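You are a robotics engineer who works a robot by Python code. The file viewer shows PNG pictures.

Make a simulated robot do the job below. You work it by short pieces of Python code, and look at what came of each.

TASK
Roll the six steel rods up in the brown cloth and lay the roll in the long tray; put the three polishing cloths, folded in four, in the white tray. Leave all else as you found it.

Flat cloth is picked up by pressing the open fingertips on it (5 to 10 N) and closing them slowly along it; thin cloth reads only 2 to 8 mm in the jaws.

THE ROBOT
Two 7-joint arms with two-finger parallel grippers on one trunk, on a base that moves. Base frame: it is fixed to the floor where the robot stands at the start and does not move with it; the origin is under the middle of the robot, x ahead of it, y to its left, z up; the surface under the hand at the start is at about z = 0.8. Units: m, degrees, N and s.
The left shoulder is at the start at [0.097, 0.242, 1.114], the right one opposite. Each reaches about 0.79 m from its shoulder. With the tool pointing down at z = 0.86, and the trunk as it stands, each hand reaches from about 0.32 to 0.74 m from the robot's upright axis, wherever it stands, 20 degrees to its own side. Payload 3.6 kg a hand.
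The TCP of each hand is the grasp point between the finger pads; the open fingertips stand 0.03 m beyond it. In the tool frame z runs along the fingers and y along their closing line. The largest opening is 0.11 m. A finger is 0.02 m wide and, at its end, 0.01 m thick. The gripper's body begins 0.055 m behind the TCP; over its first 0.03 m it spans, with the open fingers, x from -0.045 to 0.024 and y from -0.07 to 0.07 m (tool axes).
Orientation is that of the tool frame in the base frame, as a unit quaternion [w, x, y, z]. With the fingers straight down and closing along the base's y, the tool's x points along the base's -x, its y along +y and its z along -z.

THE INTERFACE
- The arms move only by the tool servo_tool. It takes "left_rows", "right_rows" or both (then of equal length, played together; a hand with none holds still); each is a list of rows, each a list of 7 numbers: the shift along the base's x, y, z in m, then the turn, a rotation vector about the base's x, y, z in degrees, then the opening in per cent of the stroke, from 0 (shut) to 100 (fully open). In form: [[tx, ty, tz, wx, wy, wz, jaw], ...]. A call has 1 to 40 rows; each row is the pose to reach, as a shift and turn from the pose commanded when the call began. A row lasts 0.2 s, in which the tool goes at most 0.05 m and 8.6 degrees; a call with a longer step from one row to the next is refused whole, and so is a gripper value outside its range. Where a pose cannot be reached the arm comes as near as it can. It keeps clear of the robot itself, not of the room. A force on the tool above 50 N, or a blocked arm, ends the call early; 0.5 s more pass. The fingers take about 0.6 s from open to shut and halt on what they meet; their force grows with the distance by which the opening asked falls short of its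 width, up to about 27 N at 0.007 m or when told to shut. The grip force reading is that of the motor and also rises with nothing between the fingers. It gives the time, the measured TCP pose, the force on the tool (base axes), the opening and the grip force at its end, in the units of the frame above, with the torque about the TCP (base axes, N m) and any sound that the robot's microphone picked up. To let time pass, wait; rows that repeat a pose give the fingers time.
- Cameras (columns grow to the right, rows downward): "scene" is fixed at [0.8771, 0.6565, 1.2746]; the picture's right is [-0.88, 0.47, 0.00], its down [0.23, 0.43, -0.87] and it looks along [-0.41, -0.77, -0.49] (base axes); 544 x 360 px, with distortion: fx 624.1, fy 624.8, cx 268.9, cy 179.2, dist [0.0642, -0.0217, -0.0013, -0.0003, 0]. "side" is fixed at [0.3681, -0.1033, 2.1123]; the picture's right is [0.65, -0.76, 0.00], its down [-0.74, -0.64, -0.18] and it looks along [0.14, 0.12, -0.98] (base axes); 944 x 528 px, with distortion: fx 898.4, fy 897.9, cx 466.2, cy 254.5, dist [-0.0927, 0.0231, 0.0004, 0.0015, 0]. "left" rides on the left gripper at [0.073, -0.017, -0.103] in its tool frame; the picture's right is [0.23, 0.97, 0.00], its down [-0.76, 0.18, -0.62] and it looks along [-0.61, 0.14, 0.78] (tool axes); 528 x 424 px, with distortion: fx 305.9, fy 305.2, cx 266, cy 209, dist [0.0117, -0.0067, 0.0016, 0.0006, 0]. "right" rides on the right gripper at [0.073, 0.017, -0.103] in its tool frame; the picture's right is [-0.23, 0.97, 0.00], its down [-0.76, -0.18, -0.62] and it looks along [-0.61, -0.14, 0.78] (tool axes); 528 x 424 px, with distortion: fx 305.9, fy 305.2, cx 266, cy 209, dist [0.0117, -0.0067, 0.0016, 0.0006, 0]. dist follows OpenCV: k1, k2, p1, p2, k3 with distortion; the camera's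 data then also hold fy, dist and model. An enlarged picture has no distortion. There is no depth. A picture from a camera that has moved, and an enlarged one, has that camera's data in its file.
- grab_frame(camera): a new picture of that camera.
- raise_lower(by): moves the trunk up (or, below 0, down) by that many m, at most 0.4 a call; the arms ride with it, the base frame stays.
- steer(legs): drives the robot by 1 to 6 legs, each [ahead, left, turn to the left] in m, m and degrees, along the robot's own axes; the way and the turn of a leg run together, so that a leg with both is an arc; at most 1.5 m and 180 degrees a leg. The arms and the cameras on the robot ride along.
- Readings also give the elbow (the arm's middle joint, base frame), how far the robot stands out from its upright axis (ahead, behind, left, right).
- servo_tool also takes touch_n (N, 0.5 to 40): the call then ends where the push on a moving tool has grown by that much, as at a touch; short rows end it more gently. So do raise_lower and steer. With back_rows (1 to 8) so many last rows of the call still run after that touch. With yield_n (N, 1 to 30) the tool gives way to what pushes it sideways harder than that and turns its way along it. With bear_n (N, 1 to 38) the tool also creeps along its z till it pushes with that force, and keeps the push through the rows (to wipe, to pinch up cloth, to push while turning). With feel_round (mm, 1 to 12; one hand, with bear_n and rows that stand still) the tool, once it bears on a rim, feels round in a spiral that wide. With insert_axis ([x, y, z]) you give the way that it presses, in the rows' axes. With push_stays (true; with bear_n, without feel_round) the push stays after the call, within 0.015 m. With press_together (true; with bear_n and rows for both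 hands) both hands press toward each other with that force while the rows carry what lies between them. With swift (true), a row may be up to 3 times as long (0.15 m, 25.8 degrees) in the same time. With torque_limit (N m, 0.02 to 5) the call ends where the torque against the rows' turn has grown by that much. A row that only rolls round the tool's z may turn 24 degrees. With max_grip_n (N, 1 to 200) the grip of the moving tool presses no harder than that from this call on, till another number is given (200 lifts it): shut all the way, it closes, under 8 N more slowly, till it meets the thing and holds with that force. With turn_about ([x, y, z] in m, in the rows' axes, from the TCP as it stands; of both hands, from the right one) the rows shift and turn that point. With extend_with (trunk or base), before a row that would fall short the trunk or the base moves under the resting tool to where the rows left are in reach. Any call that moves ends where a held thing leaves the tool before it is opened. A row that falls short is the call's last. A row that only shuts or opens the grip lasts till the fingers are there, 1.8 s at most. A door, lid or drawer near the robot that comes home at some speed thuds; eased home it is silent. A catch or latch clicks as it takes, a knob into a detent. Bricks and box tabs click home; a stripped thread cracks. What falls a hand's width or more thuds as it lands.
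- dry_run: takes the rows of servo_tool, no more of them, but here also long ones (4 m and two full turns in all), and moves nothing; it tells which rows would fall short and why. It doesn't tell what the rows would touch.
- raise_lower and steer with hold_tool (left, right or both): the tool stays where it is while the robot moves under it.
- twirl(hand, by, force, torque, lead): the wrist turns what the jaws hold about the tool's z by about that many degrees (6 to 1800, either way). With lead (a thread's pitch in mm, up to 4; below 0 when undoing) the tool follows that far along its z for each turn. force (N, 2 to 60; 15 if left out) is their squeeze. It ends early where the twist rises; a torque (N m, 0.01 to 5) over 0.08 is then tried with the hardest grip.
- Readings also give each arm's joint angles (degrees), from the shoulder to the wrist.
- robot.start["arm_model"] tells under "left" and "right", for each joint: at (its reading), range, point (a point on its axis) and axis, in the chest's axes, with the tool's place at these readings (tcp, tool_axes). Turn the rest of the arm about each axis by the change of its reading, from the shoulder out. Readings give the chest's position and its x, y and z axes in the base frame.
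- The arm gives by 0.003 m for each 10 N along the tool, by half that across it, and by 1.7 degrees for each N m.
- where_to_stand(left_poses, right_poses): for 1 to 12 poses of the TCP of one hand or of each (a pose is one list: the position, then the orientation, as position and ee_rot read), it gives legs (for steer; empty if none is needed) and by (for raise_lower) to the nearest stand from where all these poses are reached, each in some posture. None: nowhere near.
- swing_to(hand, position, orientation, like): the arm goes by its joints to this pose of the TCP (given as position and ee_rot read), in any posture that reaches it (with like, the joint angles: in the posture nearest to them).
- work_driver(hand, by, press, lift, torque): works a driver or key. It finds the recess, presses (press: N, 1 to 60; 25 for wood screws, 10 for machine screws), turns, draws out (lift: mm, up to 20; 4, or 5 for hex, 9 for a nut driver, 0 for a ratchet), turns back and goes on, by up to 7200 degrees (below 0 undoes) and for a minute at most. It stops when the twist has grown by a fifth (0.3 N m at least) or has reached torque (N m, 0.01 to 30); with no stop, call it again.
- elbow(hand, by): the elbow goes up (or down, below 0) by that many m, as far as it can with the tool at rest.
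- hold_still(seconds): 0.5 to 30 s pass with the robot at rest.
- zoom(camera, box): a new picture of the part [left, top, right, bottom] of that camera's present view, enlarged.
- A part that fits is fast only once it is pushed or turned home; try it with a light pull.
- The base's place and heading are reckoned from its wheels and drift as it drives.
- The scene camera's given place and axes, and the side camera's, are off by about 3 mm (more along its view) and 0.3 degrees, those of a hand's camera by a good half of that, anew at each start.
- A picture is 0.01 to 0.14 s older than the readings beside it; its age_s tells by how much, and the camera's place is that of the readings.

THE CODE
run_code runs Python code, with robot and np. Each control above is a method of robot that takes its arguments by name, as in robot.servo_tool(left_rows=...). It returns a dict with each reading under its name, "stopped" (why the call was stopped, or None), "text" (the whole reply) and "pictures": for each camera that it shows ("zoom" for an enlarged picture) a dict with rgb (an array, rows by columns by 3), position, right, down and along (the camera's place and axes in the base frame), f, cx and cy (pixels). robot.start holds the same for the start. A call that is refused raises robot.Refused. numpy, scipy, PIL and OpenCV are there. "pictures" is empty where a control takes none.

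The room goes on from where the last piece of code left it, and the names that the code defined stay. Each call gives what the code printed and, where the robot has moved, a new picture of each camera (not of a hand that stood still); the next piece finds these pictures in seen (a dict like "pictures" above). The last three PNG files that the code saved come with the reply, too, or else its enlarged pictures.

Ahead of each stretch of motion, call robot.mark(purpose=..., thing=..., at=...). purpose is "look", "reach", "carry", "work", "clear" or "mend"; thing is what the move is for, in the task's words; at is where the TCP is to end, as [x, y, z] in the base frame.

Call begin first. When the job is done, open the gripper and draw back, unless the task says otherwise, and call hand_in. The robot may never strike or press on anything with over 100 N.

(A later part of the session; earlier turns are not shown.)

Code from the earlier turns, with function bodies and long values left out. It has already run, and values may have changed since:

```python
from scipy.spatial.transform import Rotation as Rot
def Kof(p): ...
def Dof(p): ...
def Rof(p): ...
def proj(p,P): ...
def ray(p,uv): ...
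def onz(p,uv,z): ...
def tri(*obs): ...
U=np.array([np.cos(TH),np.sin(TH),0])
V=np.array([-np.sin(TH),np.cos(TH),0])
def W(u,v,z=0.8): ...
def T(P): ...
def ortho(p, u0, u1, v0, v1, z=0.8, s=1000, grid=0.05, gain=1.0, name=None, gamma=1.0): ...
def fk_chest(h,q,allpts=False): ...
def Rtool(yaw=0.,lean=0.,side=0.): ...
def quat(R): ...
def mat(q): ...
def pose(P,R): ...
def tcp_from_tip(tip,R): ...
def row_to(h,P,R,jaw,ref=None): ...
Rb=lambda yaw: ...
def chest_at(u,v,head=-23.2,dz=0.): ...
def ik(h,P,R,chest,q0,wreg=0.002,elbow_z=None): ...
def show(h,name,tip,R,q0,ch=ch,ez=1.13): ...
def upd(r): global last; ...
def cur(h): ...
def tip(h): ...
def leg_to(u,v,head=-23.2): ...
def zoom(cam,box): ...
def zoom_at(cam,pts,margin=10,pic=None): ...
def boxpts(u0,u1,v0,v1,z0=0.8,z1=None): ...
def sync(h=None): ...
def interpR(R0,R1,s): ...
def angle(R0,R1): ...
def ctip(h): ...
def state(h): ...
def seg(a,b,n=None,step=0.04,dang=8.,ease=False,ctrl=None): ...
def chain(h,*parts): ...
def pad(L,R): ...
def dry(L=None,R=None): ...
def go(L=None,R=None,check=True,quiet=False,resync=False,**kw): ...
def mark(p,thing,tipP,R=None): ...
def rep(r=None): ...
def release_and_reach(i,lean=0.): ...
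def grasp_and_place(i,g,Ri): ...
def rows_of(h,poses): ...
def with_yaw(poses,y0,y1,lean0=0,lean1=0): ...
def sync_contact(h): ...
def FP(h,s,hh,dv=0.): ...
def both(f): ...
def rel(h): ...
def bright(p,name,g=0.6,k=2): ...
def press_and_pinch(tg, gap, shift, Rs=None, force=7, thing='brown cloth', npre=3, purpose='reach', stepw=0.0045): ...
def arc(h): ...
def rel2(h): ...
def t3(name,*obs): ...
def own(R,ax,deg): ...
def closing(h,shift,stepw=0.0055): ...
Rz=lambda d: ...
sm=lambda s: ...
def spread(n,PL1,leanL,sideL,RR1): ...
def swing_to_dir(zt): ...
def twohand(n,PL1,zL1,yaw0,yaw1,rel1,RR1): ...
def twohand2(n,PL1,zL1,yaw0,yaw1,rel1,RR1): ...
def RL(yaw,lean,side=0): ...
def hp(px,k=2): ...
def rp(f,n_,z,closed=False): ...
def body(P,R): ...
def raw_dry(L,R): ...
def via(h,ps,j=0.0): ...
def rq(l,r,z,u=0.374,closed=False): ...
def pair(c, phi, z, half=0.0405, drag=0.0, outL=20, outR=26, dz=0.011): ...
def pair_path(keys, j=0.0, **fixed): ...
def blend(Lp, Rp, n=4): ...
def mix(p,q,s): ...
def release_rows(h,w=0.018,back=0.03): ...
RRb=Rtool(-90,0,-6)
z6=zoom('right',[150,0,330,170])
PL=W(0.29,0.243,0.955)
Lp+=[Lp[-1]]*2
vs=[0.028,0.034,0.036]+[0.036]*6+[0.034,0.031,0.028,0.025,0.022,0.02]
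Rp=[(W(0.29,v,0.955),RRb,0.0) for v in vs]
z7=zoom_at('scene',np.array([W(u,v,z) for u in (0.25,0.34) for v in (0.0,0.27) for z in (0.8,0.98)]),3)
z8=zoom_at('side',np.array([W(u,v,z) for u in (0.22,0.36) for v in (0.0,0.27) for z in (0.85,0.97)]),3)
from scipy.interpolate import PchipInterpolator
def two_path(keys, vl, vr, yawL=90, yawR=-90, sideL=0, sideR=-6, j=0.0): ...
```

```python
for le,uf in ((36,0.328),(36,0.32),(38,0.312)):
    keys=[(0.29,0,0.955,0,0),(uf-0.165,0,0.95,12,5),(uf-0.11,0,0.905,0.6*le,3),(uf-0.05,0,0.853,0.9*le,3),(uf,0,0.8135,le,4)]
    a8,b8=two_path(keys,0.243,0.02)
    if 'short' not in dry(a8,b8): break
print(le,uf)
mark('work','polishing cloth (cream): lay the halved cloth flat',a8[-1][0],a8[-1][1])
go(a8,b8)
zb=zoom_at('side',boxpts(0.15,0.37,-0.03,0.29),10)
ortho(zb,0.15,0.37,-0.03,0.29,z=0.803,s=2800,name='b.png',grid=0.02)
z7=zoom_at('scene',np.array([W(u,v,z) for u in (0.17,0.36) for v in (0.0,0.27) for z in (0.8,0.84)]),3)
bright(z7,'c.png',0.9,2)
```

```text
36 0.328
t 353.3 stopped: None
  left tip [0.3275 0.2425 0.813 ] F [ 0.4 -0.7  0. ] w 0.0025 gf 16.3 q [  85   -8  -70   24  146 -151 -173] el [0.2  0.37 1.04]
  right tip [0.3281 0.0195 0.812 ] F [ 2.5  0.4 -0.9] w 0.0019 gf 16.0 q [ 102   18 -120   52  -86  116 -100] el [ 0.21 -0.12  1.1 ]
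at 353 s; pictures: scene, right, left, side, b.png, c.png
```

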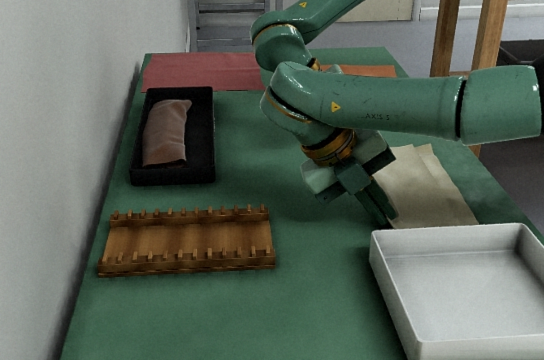

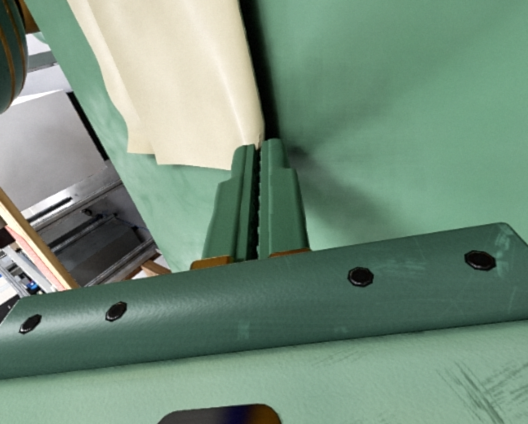

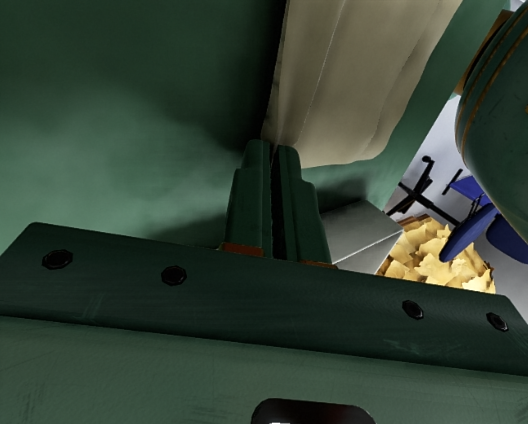

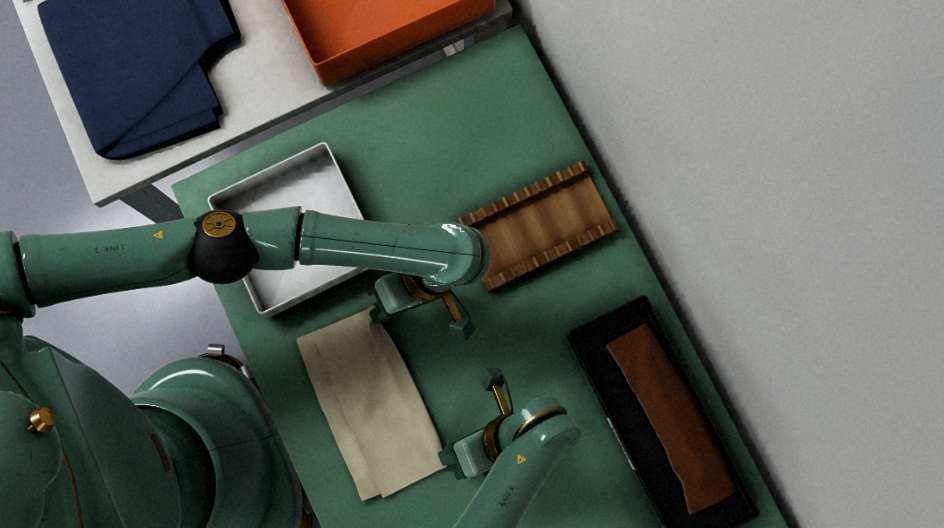

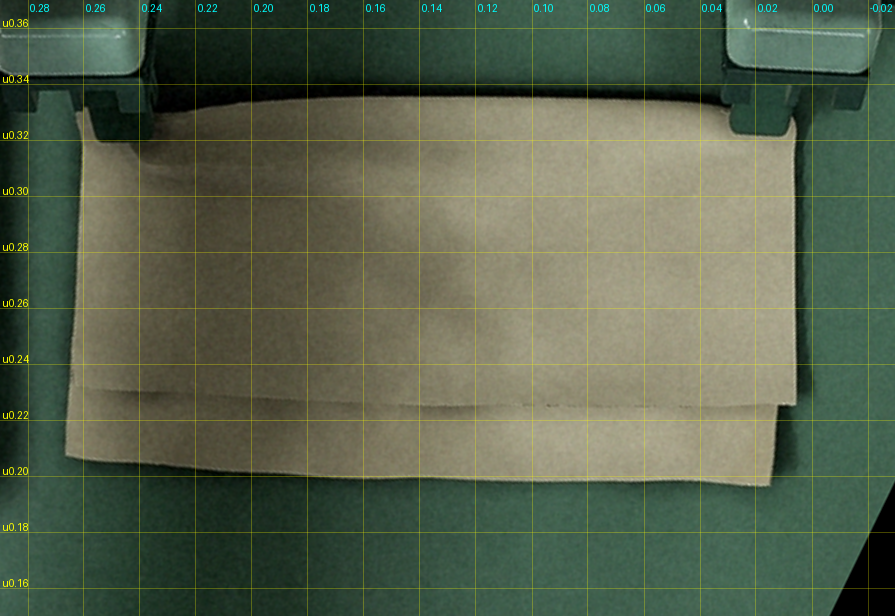

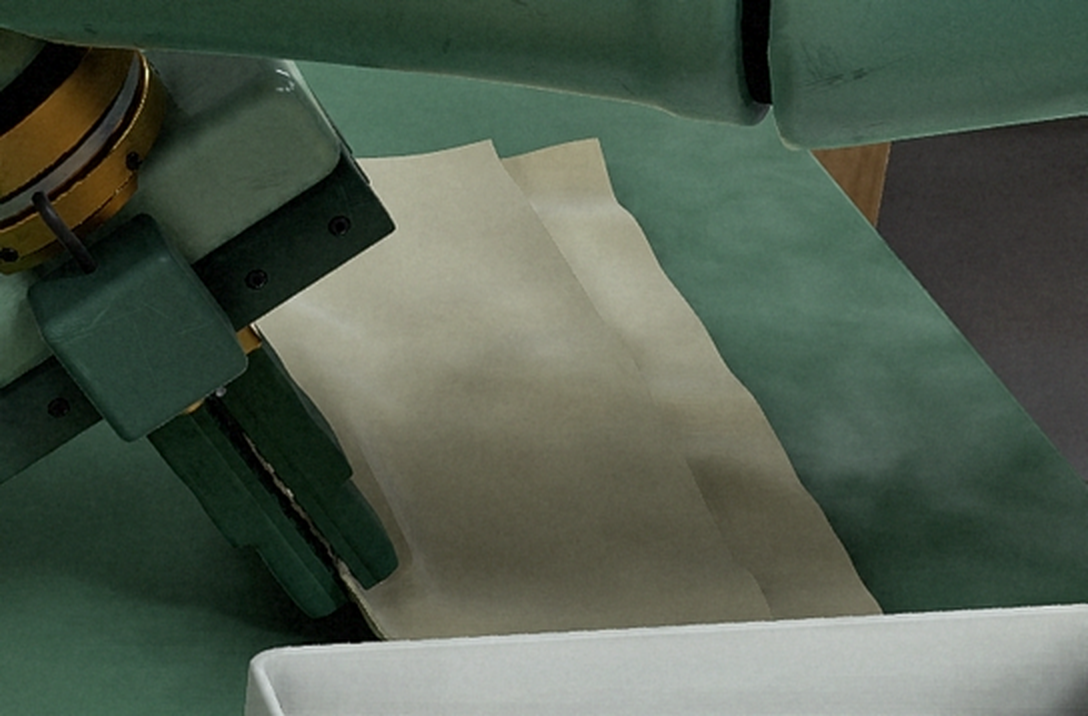

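```python
RLe=Rtool(180,18,0);RRe=Rtool(180,-23,0)
def rel2(h,w=0.016,du=0.008,dz=0.014):
    P0,R0,_=state(h);yax=R0[:,1]*np.sign(R0[2,1])
    P1=P0+yax*(w/2-0.001)
    return chain(h,((P1,R0,w),dict(n=2))),P1
Lp,P1=rel2('left');Rp,P2=rel2('right')
Lp+=seg(Lp[-1],(W(0.338,0.243,0.84),Rtool(94,27,3),0.02),n=2)
Rp+=seg(Rp[-1],(W(0.342,0.02,0.84),Rtool(-92,29,-6),0.02),n=2)
Lp+=seg(Lp[-1],(W(0.326,0.135,0.845),RLe,0.04),n=15,ease=True,ctrl=[W(0.34,0.21,0.88)])
Rp+=seg(Rp[-1],(W(0.226,0.137,0.845),RRe,0.04),n=17,ease=True,ctrl=[W(0.28,0.02,0.90),W(0.22,0.10,0.88)])
print(dry(Lp,Rp))
mark('reach','polishing cloth (cream): middle line, for the second fold',Lp[-1][0],RLe)
go(Lp,Rp,max_grip_n=200)
zb=zoom_at('side',boxpts(0.15,0.37,-0.03,0.29),10)
ortho(zb,0.15,0.37,-0.03,0.29,z=0.803,s=2800,name='b.png',grid=0.02)
pl=robot.grab_frame(camera='left')['pictures']['left'];pr=robot.grab_frame(camera='right')['pictures']['right']
ortho(pl,0.15,0.37,-0.03,0.29,z=0.803,s=2800,name='a.png',grid=0.02,gamma=0.7)
ortho(pr,0.15,0.37,-0.03,0.29,z=0.803,s=2800,name='c.png',grid=0.02,gamma=1.6)
```

```text
every row is in reach
t 357.7 stopped: None
  left tip [0.3263 0.1351 0.8446] F [ 0.3 -0.3  0.3] w 0.0385 gf 0.0 q [  94  -12  -88   43  138 -120  -85] el [0.2  0.35 1.08]
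  right tip [0.226  0.1372 0.844 ] F [-1.2 -0.3 -0.4] w 0.0409 gf 0.1 q [ 109   21 -112  132 -150   96   87] el [ 0.21 -0.13  1.14]
at 358 s; pictures: scene, right, left, side, b.png, a.png, c.png
```

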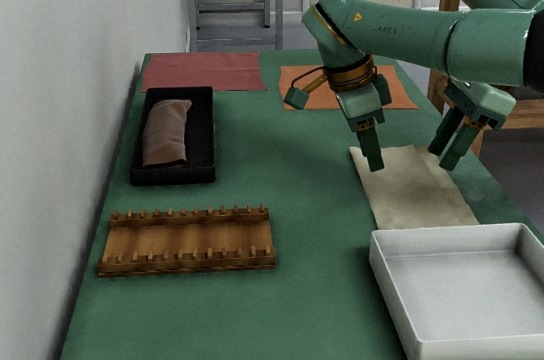

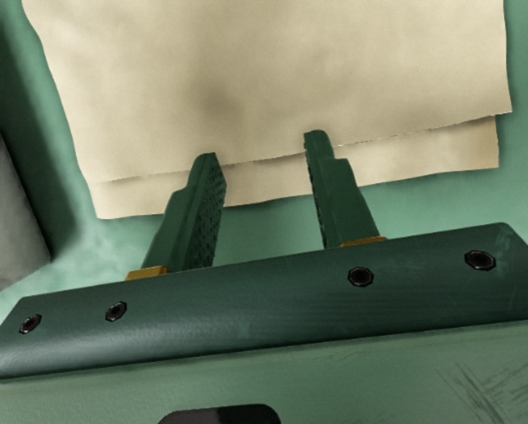

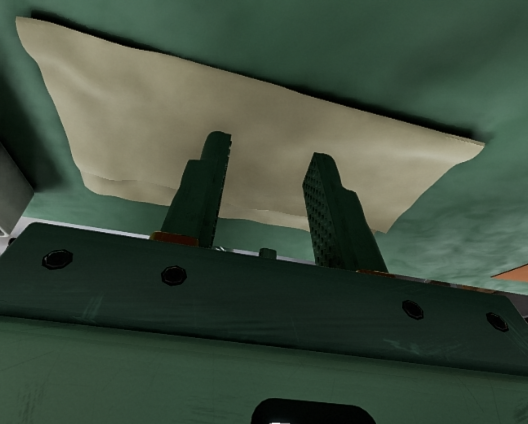

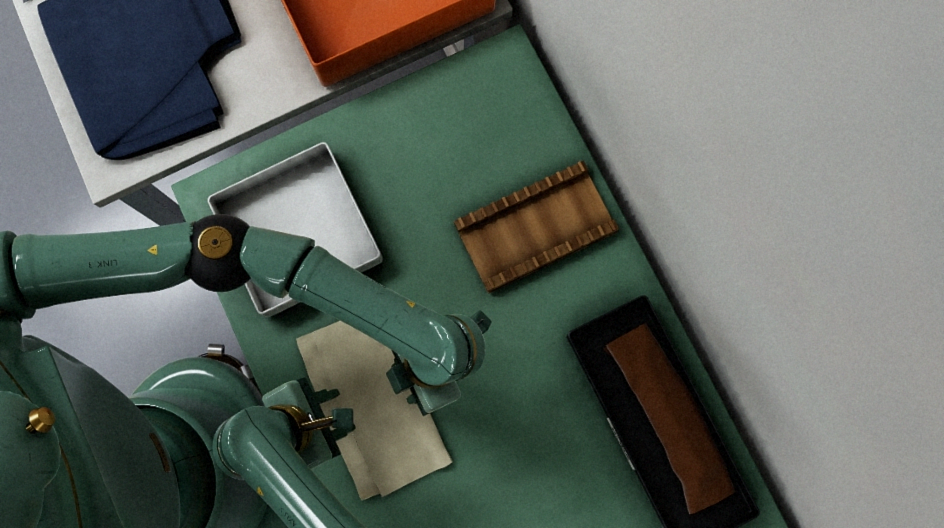

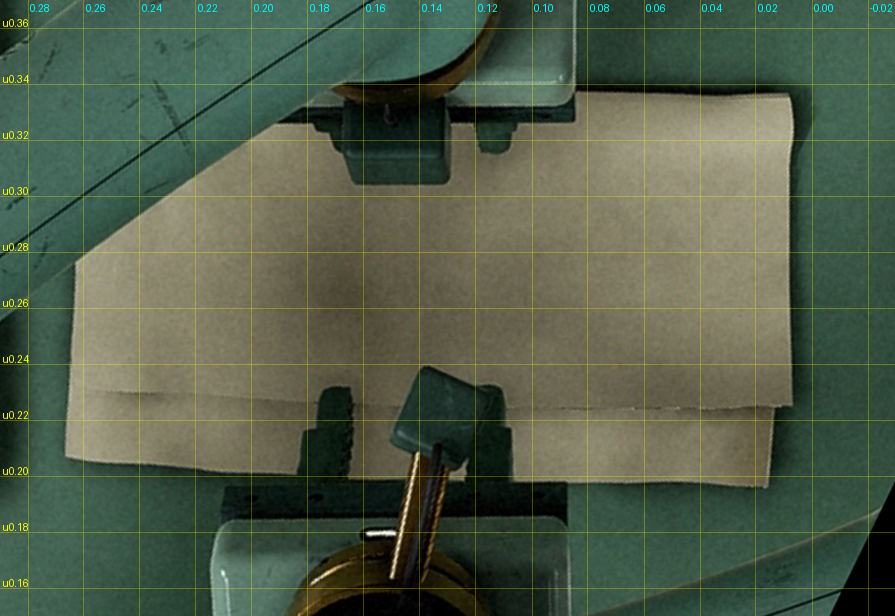

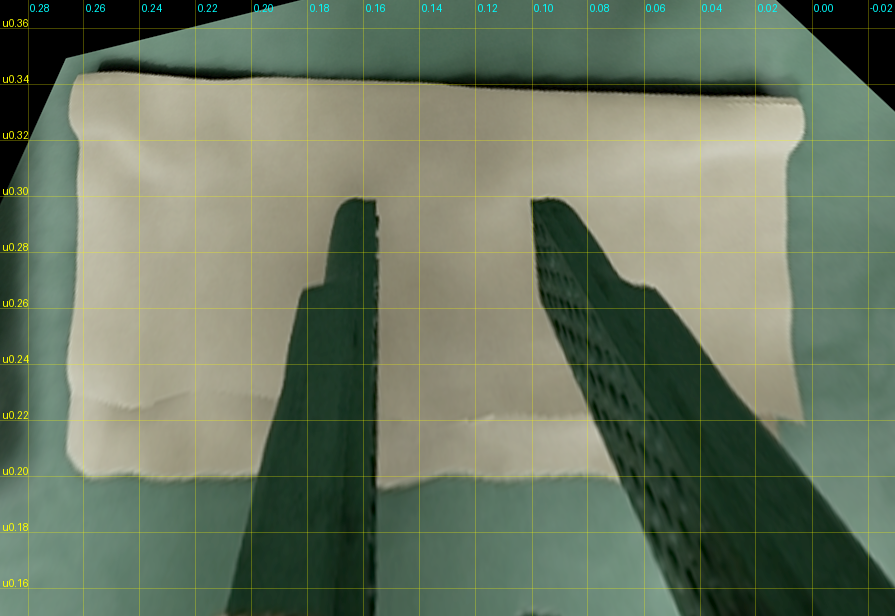

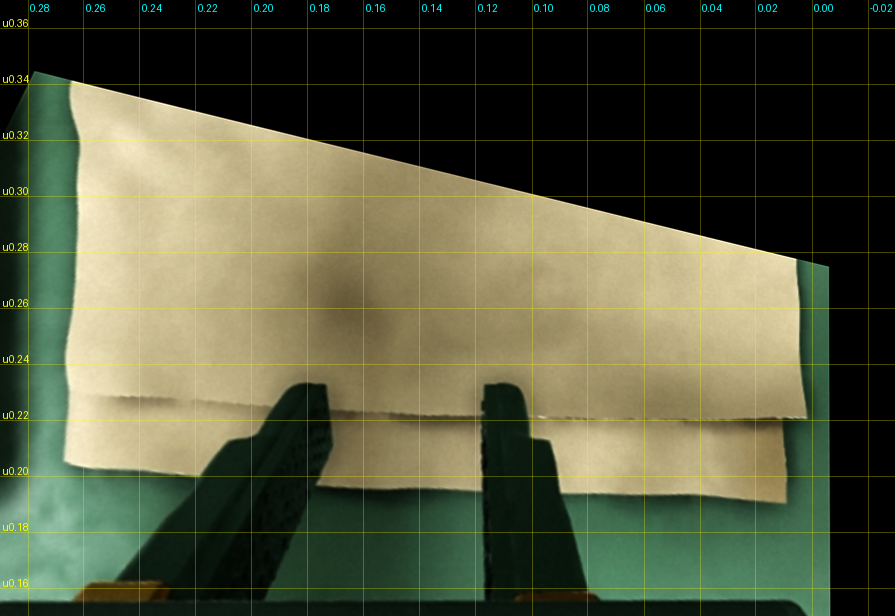

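```python
RLe=Rtool(178.5,17,0);RRe=Rtool(178.5,-20,0)
press_and_pinch({'left':W(0.3305,0.132,0.805),'right':W(0.2225,0.1355,0.8035)},0.04,{'left':np.zeros(3),'right':np.zeros(3)},Rs={'left':RLe,'right':RRe},force=7,thing='polishing cloth (cream): middle line, for the second fold',npre=3,stepw=0.0062)
zb=zoom_at('side',boxpts(0.15,0.37,-0.03,0.29),10)
ortho(zb,0.15,0.37,-0.03,0.29,z=0.803,s=2800,name='b.png',grid=0.02)
z6=zoom('right',[120,20,400,260]);bright(z6,'a.png',1.3,2)
z7=zoom_at('scene',np.array([W(u,v,z) for u in (0.17,0.36) for v in (0.0,0.27) for z in (0.8,0.84)]),3)
bright(z7,'c.png',0.9,2)
```

```text
t 360.5 stopped: None
  left tip [0.3283 0.132  0.8023] F [ 2.  -0.9  7.1] w 0.0385 gf 0.1 q [  89  -14  -88   38  130 -115  -92] el [0.19 0.34 1.05]
  right tip [0.2227 0.1346 0.8048] F [-2.7 -0.8  7. ] w 0.04 gf 0.1 q [ 104   21 -114  128 -151   94   88] el [ 0.21 -0.13  1.11]
t 366.9 stopped: None
  left tip [0.3277 0.1321 0.8021] F [0.  0.4 5.7] w 0.0032 gf 17.2 q [  89  -14  -88   38  129 -115  -92] el [0.19 0.34 1.05]
  right tip [0.223  0.1349 0.8049] F [-1.  -1.5  9. ] w 0.0076 gf 3.2 q [ 103   21 -114  128 -152   94   88] el [ 0.21 -0.13  1.11]
at 367 s; pictures: scene, right, left, side, b.png, a.png, c.png
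```

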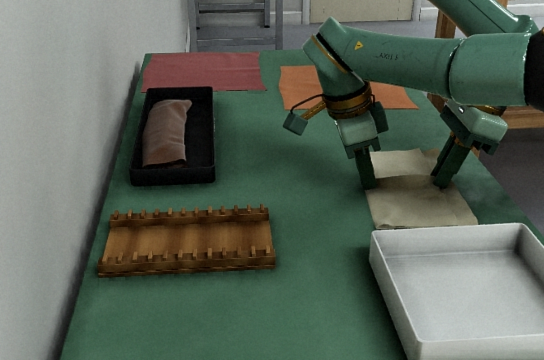

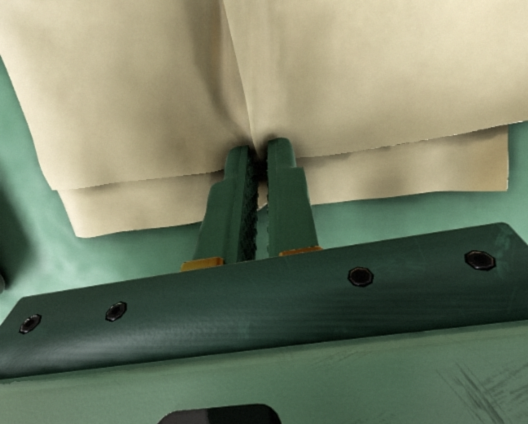

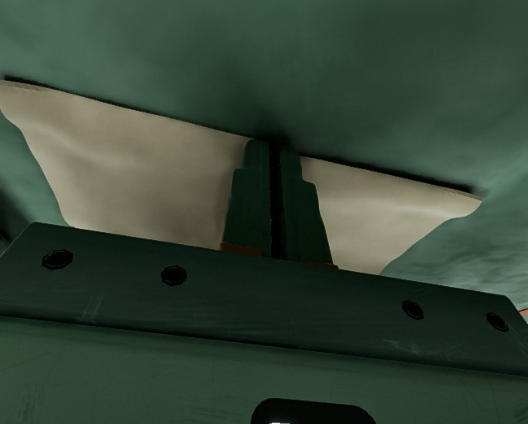

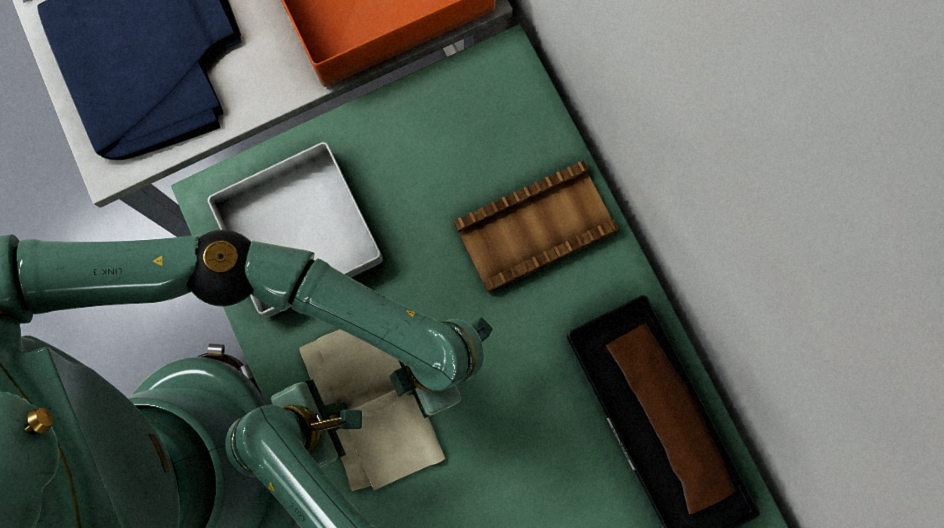

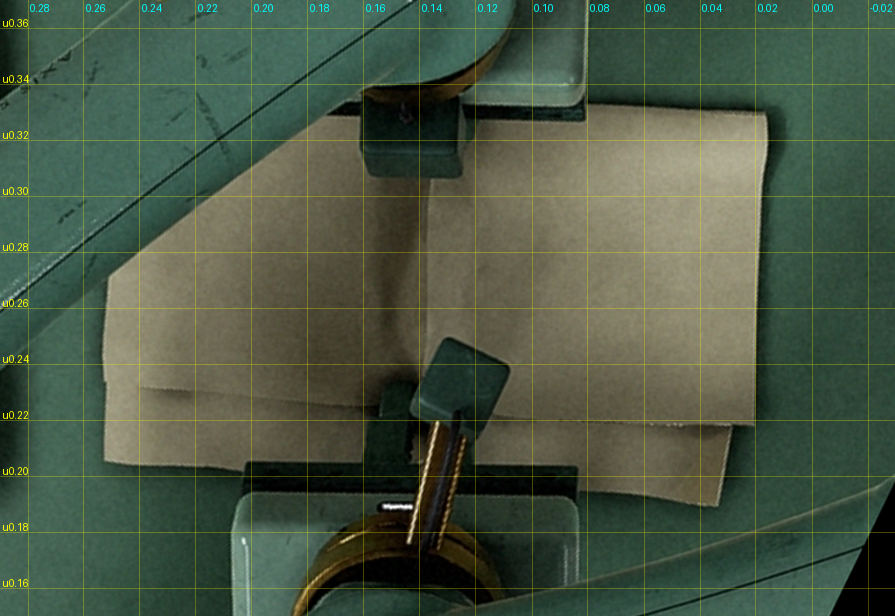

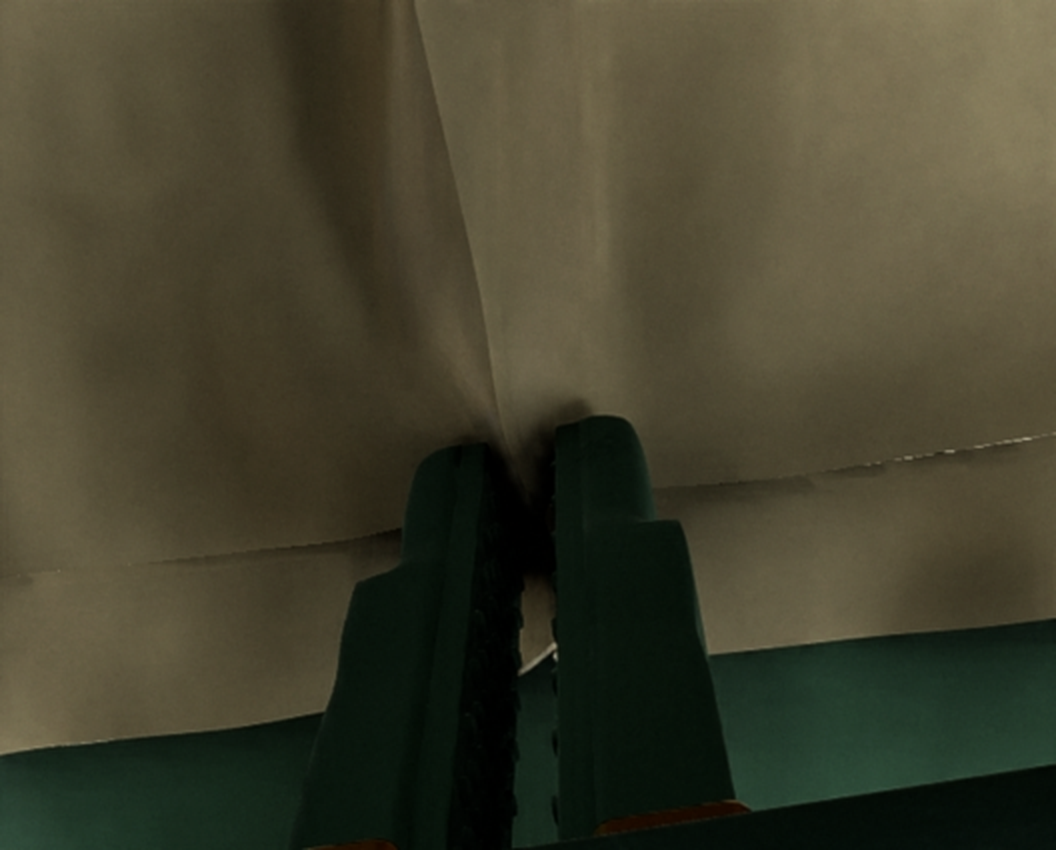

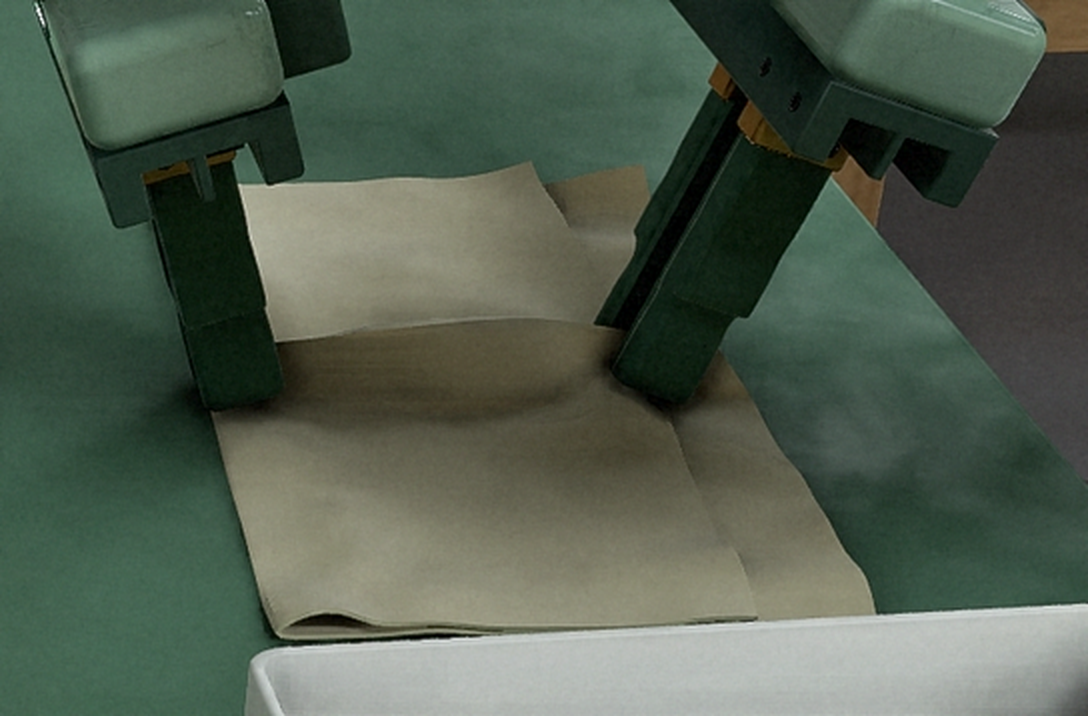

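```python
sL,sR=state('left'),state('right')
print(T(sL[0]),T(sR[0]))
FX=dict(half=0.0523,outL=16,outR=20,dz=-0.002)
l1,r1=pair((0.2755,0.1335),-1.5,0.807,**FX)
mark('carry','polishing cloth (cream): lift by the middle line',W(0.33,0.135,0.94),RLe)
go([(l1[0],l1[1],0.0)]*3,[(r1[0],r1[1],0.0)]*3,max_grip_n=27)
```

```text
[0.3274 0.1321 0.8005] [0.2234 0.1349 0.8022]
t 368.0 stopped: None
  left tip [0.3283 0.1319 0.8047] F [ 0.3 -0.4  0.1] w 0.0032 gf 17.0 q [  90  -13  -88   41  129 -114  -90] el [0.2  0.34 1.05]
  right tip [0.2235 0.1349 0.8079] F [-0.7 -0.3 -0.4] w 0.0025 gf 24.0 q [ 104   21 -114  128 -151   94   87] el [ 0.21 -0.13  1.12]
at 368 s; pictures: scene, right, side
```

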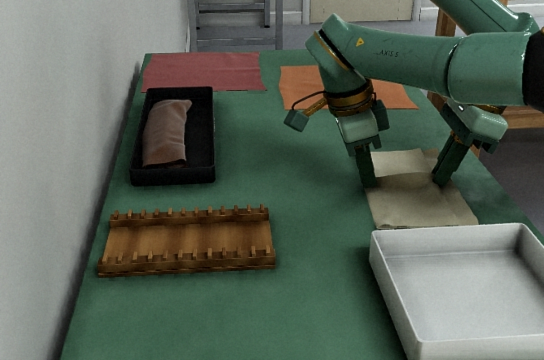

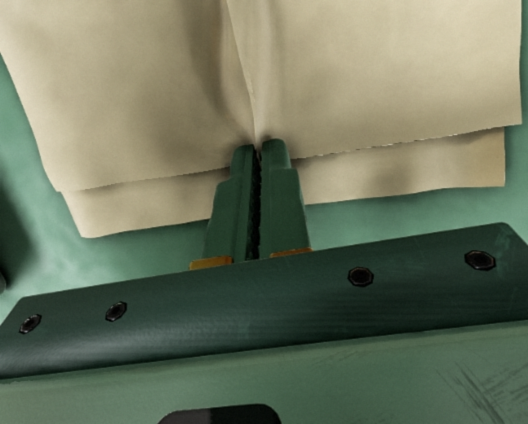

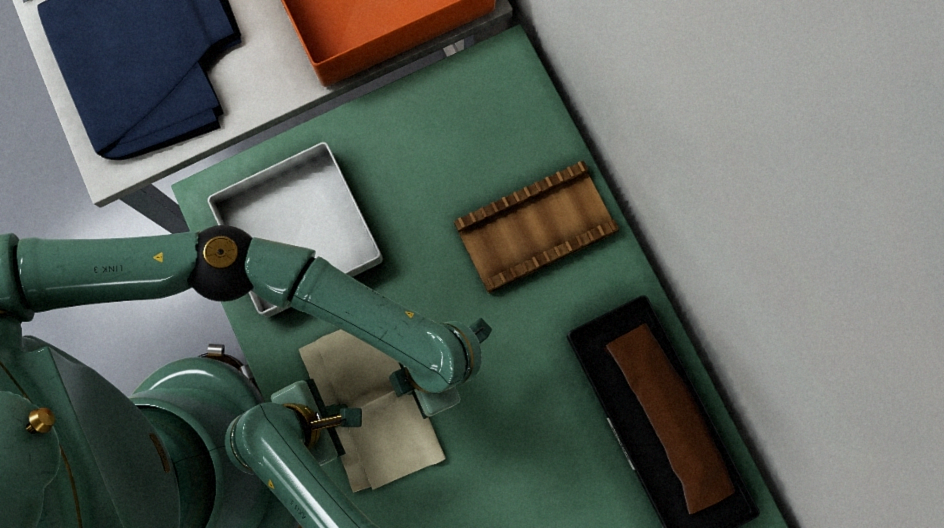

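```python
FX=dict(half=0.052,outL=16,outR=20,dz=-0.001)
a9,b9=pair_path([(0.2755,0.1335,-1.5,0.807,0,0),(0.277,0.137,0,0.925,0,5),(0.31,0.19,25,0.972,2,4)],**FX)
print(dry(a9,b9))
mark('carry','polishing cloth (cream): to the white tray',a9[-1][0],a9[-1][1])
go(a9,b9)
z7=zoom_at('scene',np.array([W(u,v,z) for u in (0.23,0.38) for v in (0.15,0.23) for z in (0.83,1.0)]),3)
bright(z7,'c.png',0.8,2)
```

```text
every row is in reach
Traceback (most recent call last):
  File "code146", line 5, in <module>
    go(a9,b9)
    ~~^^^^^^^
  File "code10", line 57, in go
    r=upd(robot.servo_tool(**kw))
          ~~~~~~~~~~~~~~~~^^^^^^
Refused: row 9 steps farther than a row can; nothing moved
at 368 s; pictures: scene, side
```

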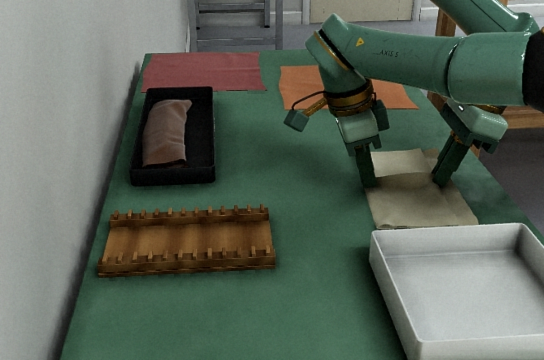

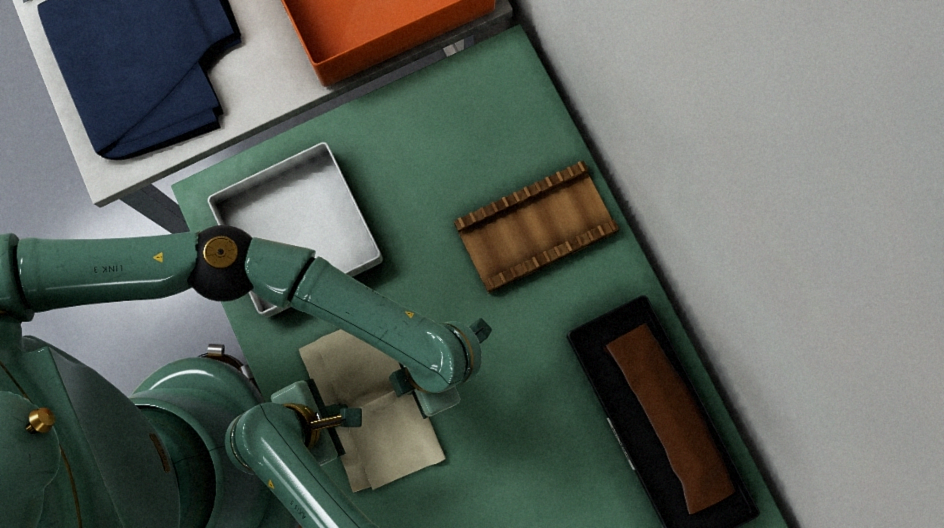

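```python
def fit(L,R):
    L,R=pad(L,R);hs=[(h,p) for h,p in (('left',L),('right',R)) if p];prev={h:state(h) for h,_ in hs};out={h:[] for h,_ in hs}
    for i in range(len(hs[0][1])):
        k=1
        for h,p in hs:
            k=max(k,int(np.ceil(np.linalg.norm(tcp_from_tip(p[i][0],p[i][1])-tcp_from_tip(prev[h][0],prev[h][1]))/0.048)),int(np.ceil(angle(prev[h][1],p[i][1])/8.3)))
        for h,p in hs:
            out[h]+=seg(prev[h],p[i],n=k);prev[h]=p[i]
    return out.get('left'),out.get('right')
a9,b9=fit(*pair_path([(0.2755,0.1335,-1.5,0.807,0,0),(0.277,0.137,0,0.925,0,5),(0.305,0.18,20,0.968,2,5)],**FX))
go(a9,b9)
z7=zoom_at('scene',np.array([W(u,v,z) for u in (0.23,0.38) for v in (0.15,0.23) for z in (0.83,1.0)]),3)
bright(z7,'c.png',0.8,2)
```

```text
t 370.6 stopped: None
  left tip [0.3544 0.1973 0.9665] F [ 0.3 -0.5 -0.1] w 0.0032 gf 17.2 q [ 108    5  -86   60  150 -122  -62] el [0.22 0.44 1.15]
  right tip [0.2568 0.1624 0.9676] F [-1.1 -0.4 -0.4] w 0.0025 gf 24.2 q [ 121   24  -97  124 -124   95   52] el [ 0.19 -0.14  1.21]
at 371 s; pictures: scene, right, left, side, c.png
```

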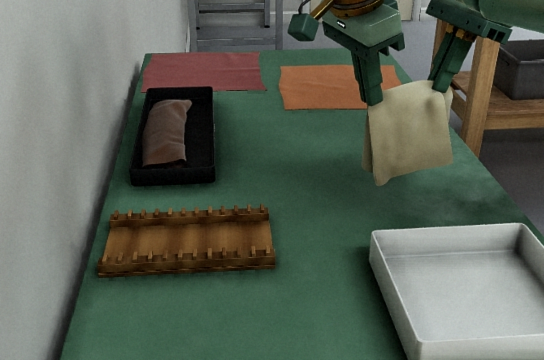

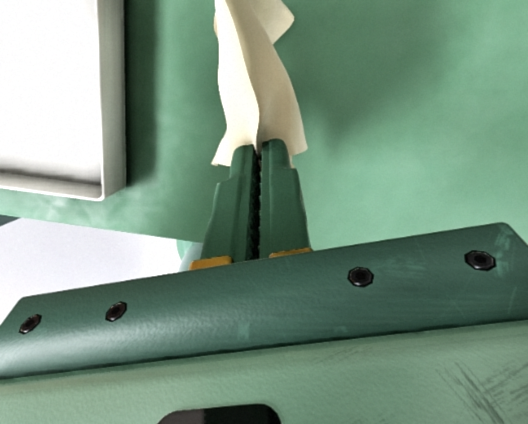

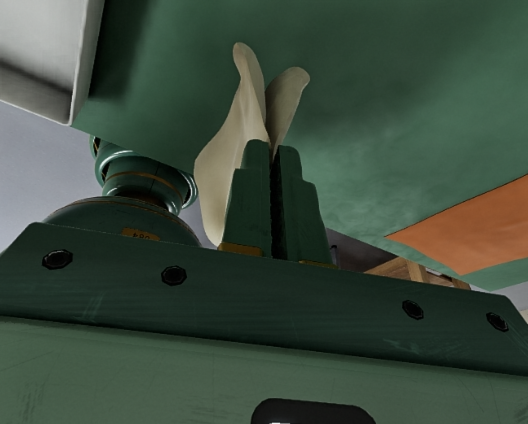

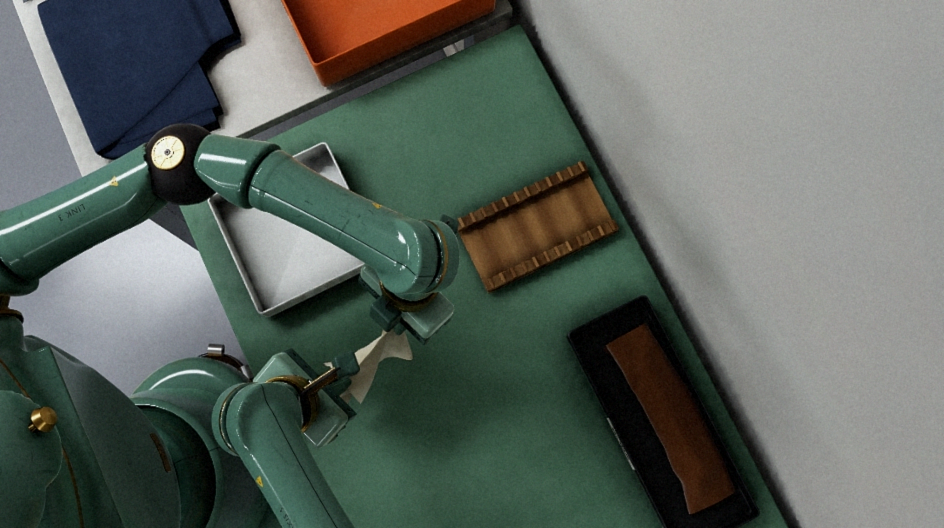

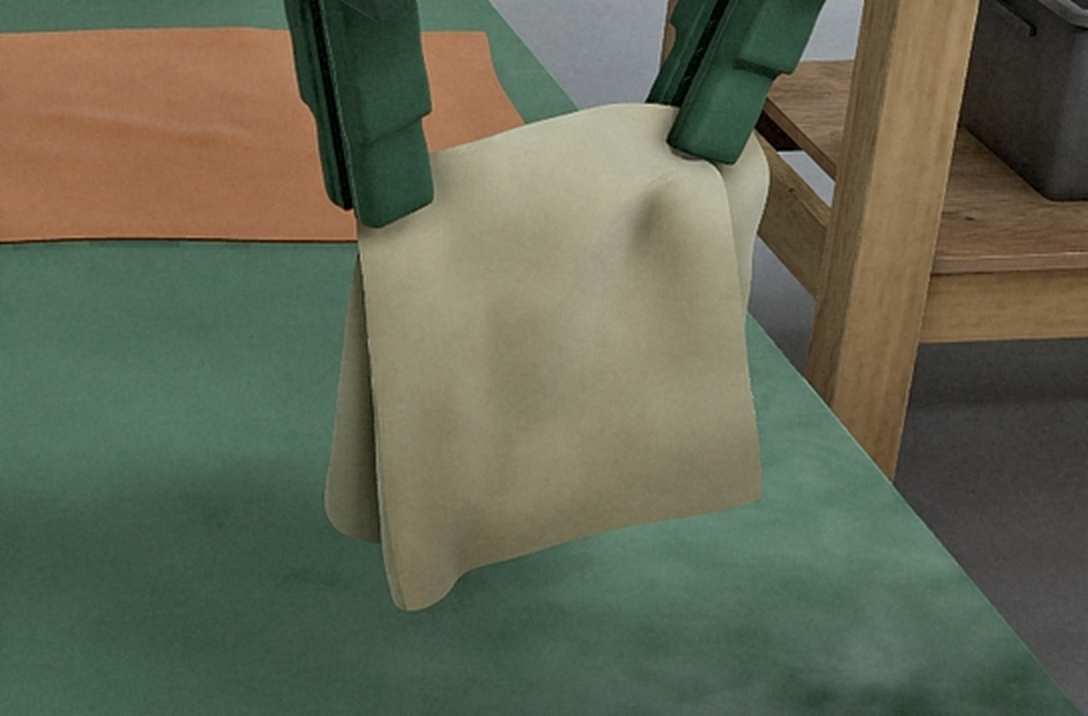

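```python
keys=[(0.305,0.18,20,0.968,2,0),(0.385,0.31,58,0.975,10,6),(0.415,0.41,86,0.955,17,5),(0.405,0.421,90,0.925,20,2),(0.355,0.421,90,0.912,22,2),(0.295,0.421,90,0.882,25,3),(0.252,0.421,90,0.846,27,3),(0.228,0.421,90,0.8185,28,3)]
a9,b9=fit(*pair_path(keys,**FX))
print(len(a9),dry(a9,b9))
for p in (a9[-1],b9[-1]):
    b=body(*p[:2]);print(np.round(b[np.argsort(b[:,2])[:2]],3))
```

```text
24 every row is in reach
[[0.131 0.519 0.851]
 [0.122 0.453 0.868]]
[[0.136 0.298 0.843]
 [0.125 0.362 0.864]]
at 372 s; pictures: scene, side
```

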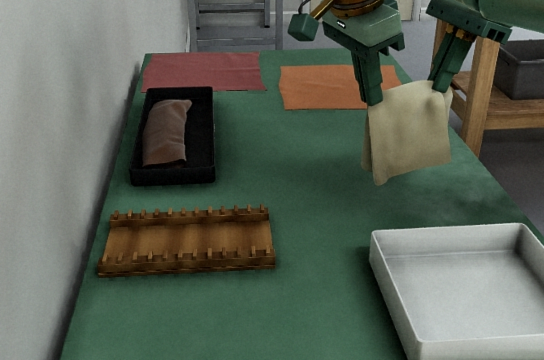

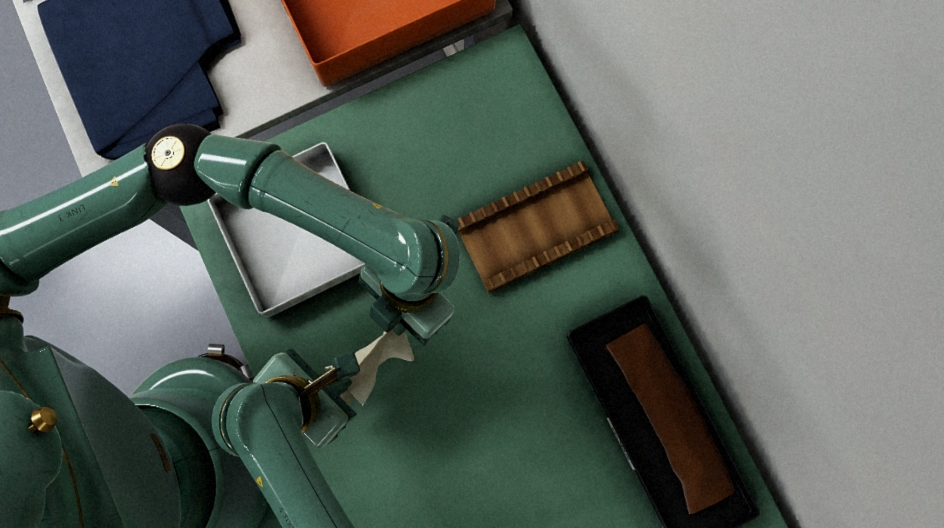

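```python
mark('carry','polishing cloth (cream): lay it in the white tray',a9[-1][0],a9[-1][1])
go(a9,b9)
z7=zoom_at('scene',np.array([W(u,v,z) for u in (0.2,0.38) for v in (0.32,0.51) for z in (0.8,0.87)]),3)
bright(z7,'c.png',1.0,2)
zt=zoom_at('side',boxpts(0.15,0.40,0.29,0.54),10)
ortho(zt,0.15,0.40,0.29,0.54,z=0.81,s=2600,name='a.png',grid=0.02)
```

```text
t 377.6 stopped: None
  left tip [0.2285 0.4728 0.8173] F [ 0.4 -0.2  0. ] w 0.0032 gf 17.1 q [ 79  85 -94 139  64 -54 -13] el [-0.04  0.75  1.09]
  right tip [0.2276 0.3705 0.8181] F [-1.1 -0.7 -0.5] w 0.0025 gf 23.4 q [ 106  -11 -114  103 -150   73   15] el [0.21 0.04 1.12]
at 378 s; pictures: scene, right, left, side, c.png, a.png
```

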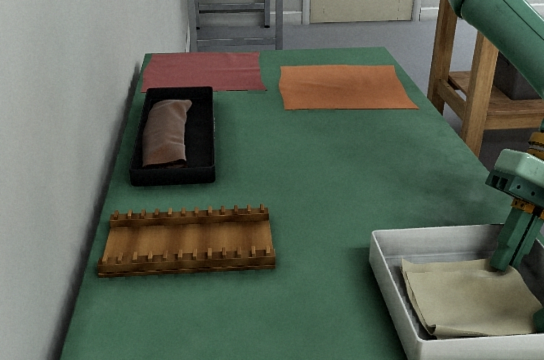

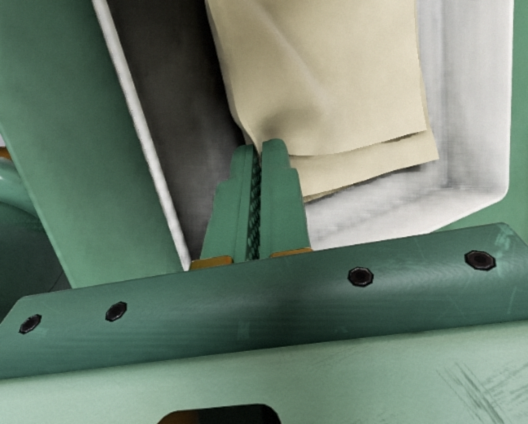

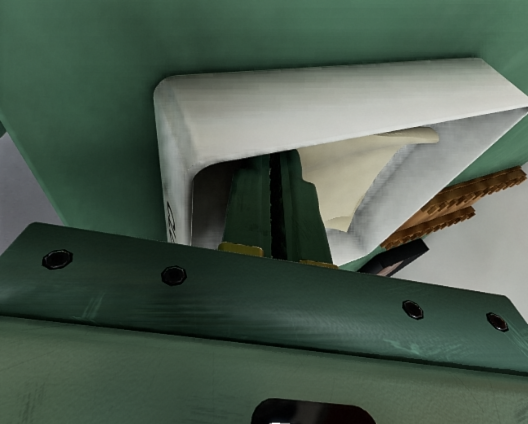

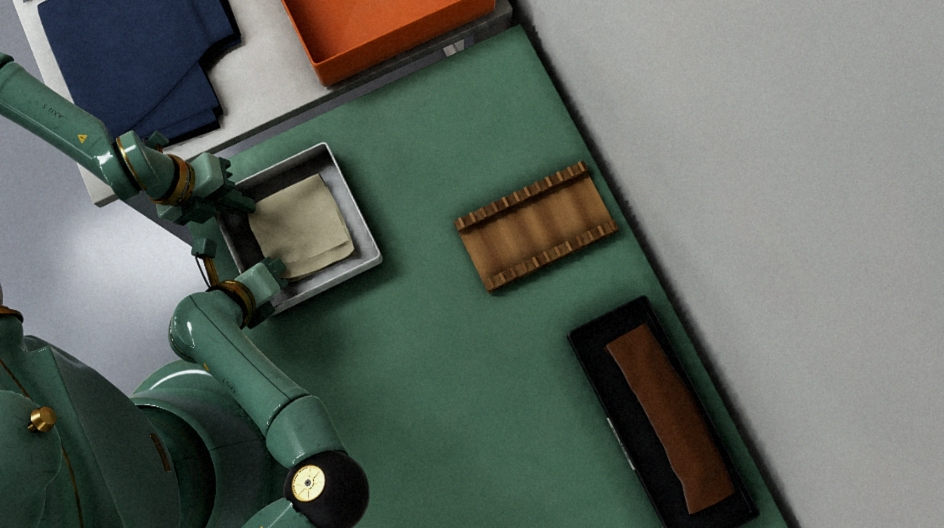

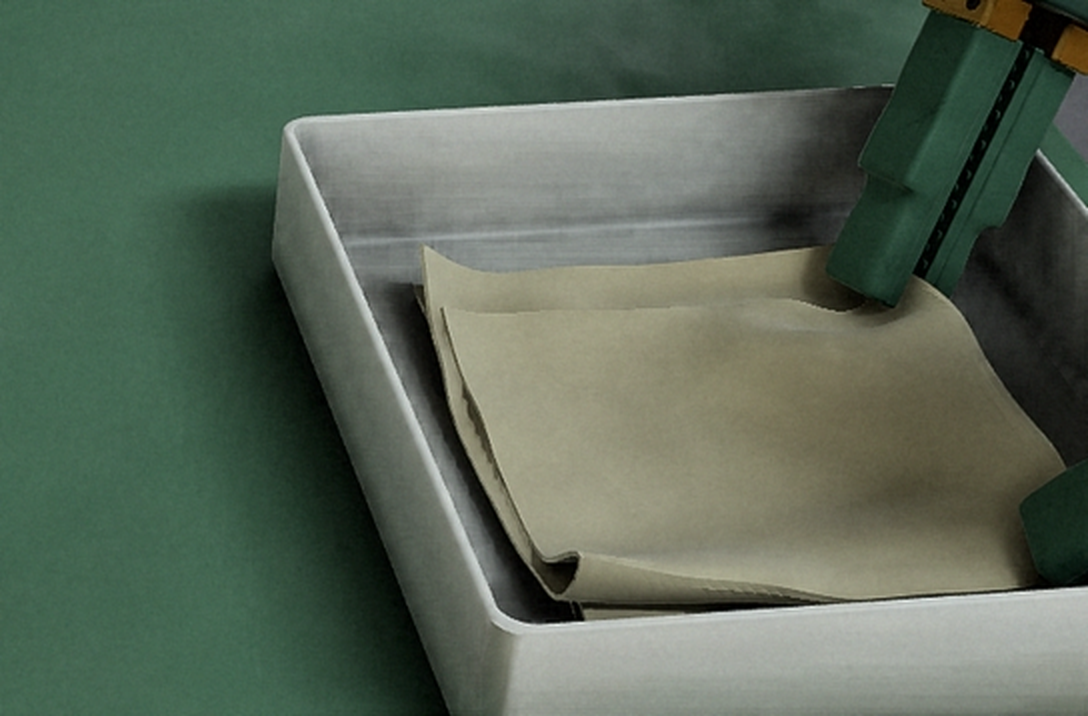

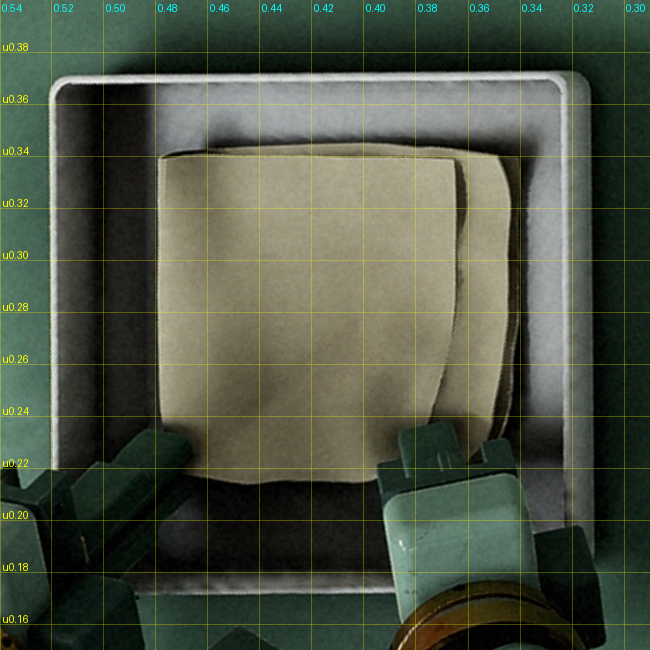

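```python
def tray_release(w=0.018):
    out=[]
    for h in ('left','right'):
        P0,R0,_=state(h);yax=R0[:,1]*np.sign(R0[2,1]);d=R0[:,2]
        P1=P0+yax*(w/2-0.0015)
        out.append(chain(h,((P1,R0,w),dict(n=2)),((P1-d*0.018-U*0.002,R0,w+0.002),dict(n=2))))
    return out
Lp,Rp=tray_release()
l1,r1=pair((0.228,0.415),90,0.895,drag=14,half=0.058,outL=12,outR=18,dz=0)
Lp+=seg(Lp[-1],(l1[0],l1[1],0.024),n=3);Rp+=seg(Rp[-1],(r1[0],r1[1],0.024),n=3)
RLo=Rtool(270,0,8);RRo=Rtool(-90,0,-4)
Lp+=seg(Lp[-1],(W(0.285,0.07,0.885),RLo,0.034),n=15,ease=True,ctrl=[W(0.27,0.36,0.93)])
Rp+=seg(Rp[-1],(W(0.285,-0.178,0.885),RRo,0.034),n=15,ease=True,ctrl=[W(0.27,0.2,0.93)])
Lp,Rp=fit(Lp,Rp);print(len(Lp),dry(Lp,Rp))
mark('clear','polishing cloth (cream)',Lp[-1][0],RLo)
go(Lp,Rp,max_grip_n=200)
z7=zoom_at('scene',np.array([W(u,v,z) for u in (0.2,0.38) for v in (0.32,0.51) for z in (0.8,0.87)]),3)
bright(z7,'c.png',1.0,2)
zt=zoom_at('side',boxpts(0.15,0.40,0.29,0.54),10)
ortho(zt,0.15,0.40,0.29,0.54,z=0.81,s=2600,name='a.png',grid=0.02)
zo=zoom_at('scene',boxpts(0.14,0.45,-0.46,-0.15),5)
ortho(zo,0.13,0.46,-0.47,-0.14,z=0.801,s=2400,name='b.png',grid=0.02)
```

```text
22 every row is in reach
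t 382.5 stopped: None
  left tip [0.2849 0.0693 0.8839] F [0.6 0.2 0. ] w 0.0348 gf 0.1 q [101  -6 -92  75 120 -97  21] el [0.21 0.38 1.11]
  right tip [ 0.2847 -0.1781  0.8833] F [ 0.4 -0.1 -0.6] w 0.0334 gf 0.0 q [ 128   70 -125  107 -107   90  -84] el [ 0.03 -0.33  1.16]
at 382 s; pictures: scene, right, left, side, c.png, a.png, b.png
```

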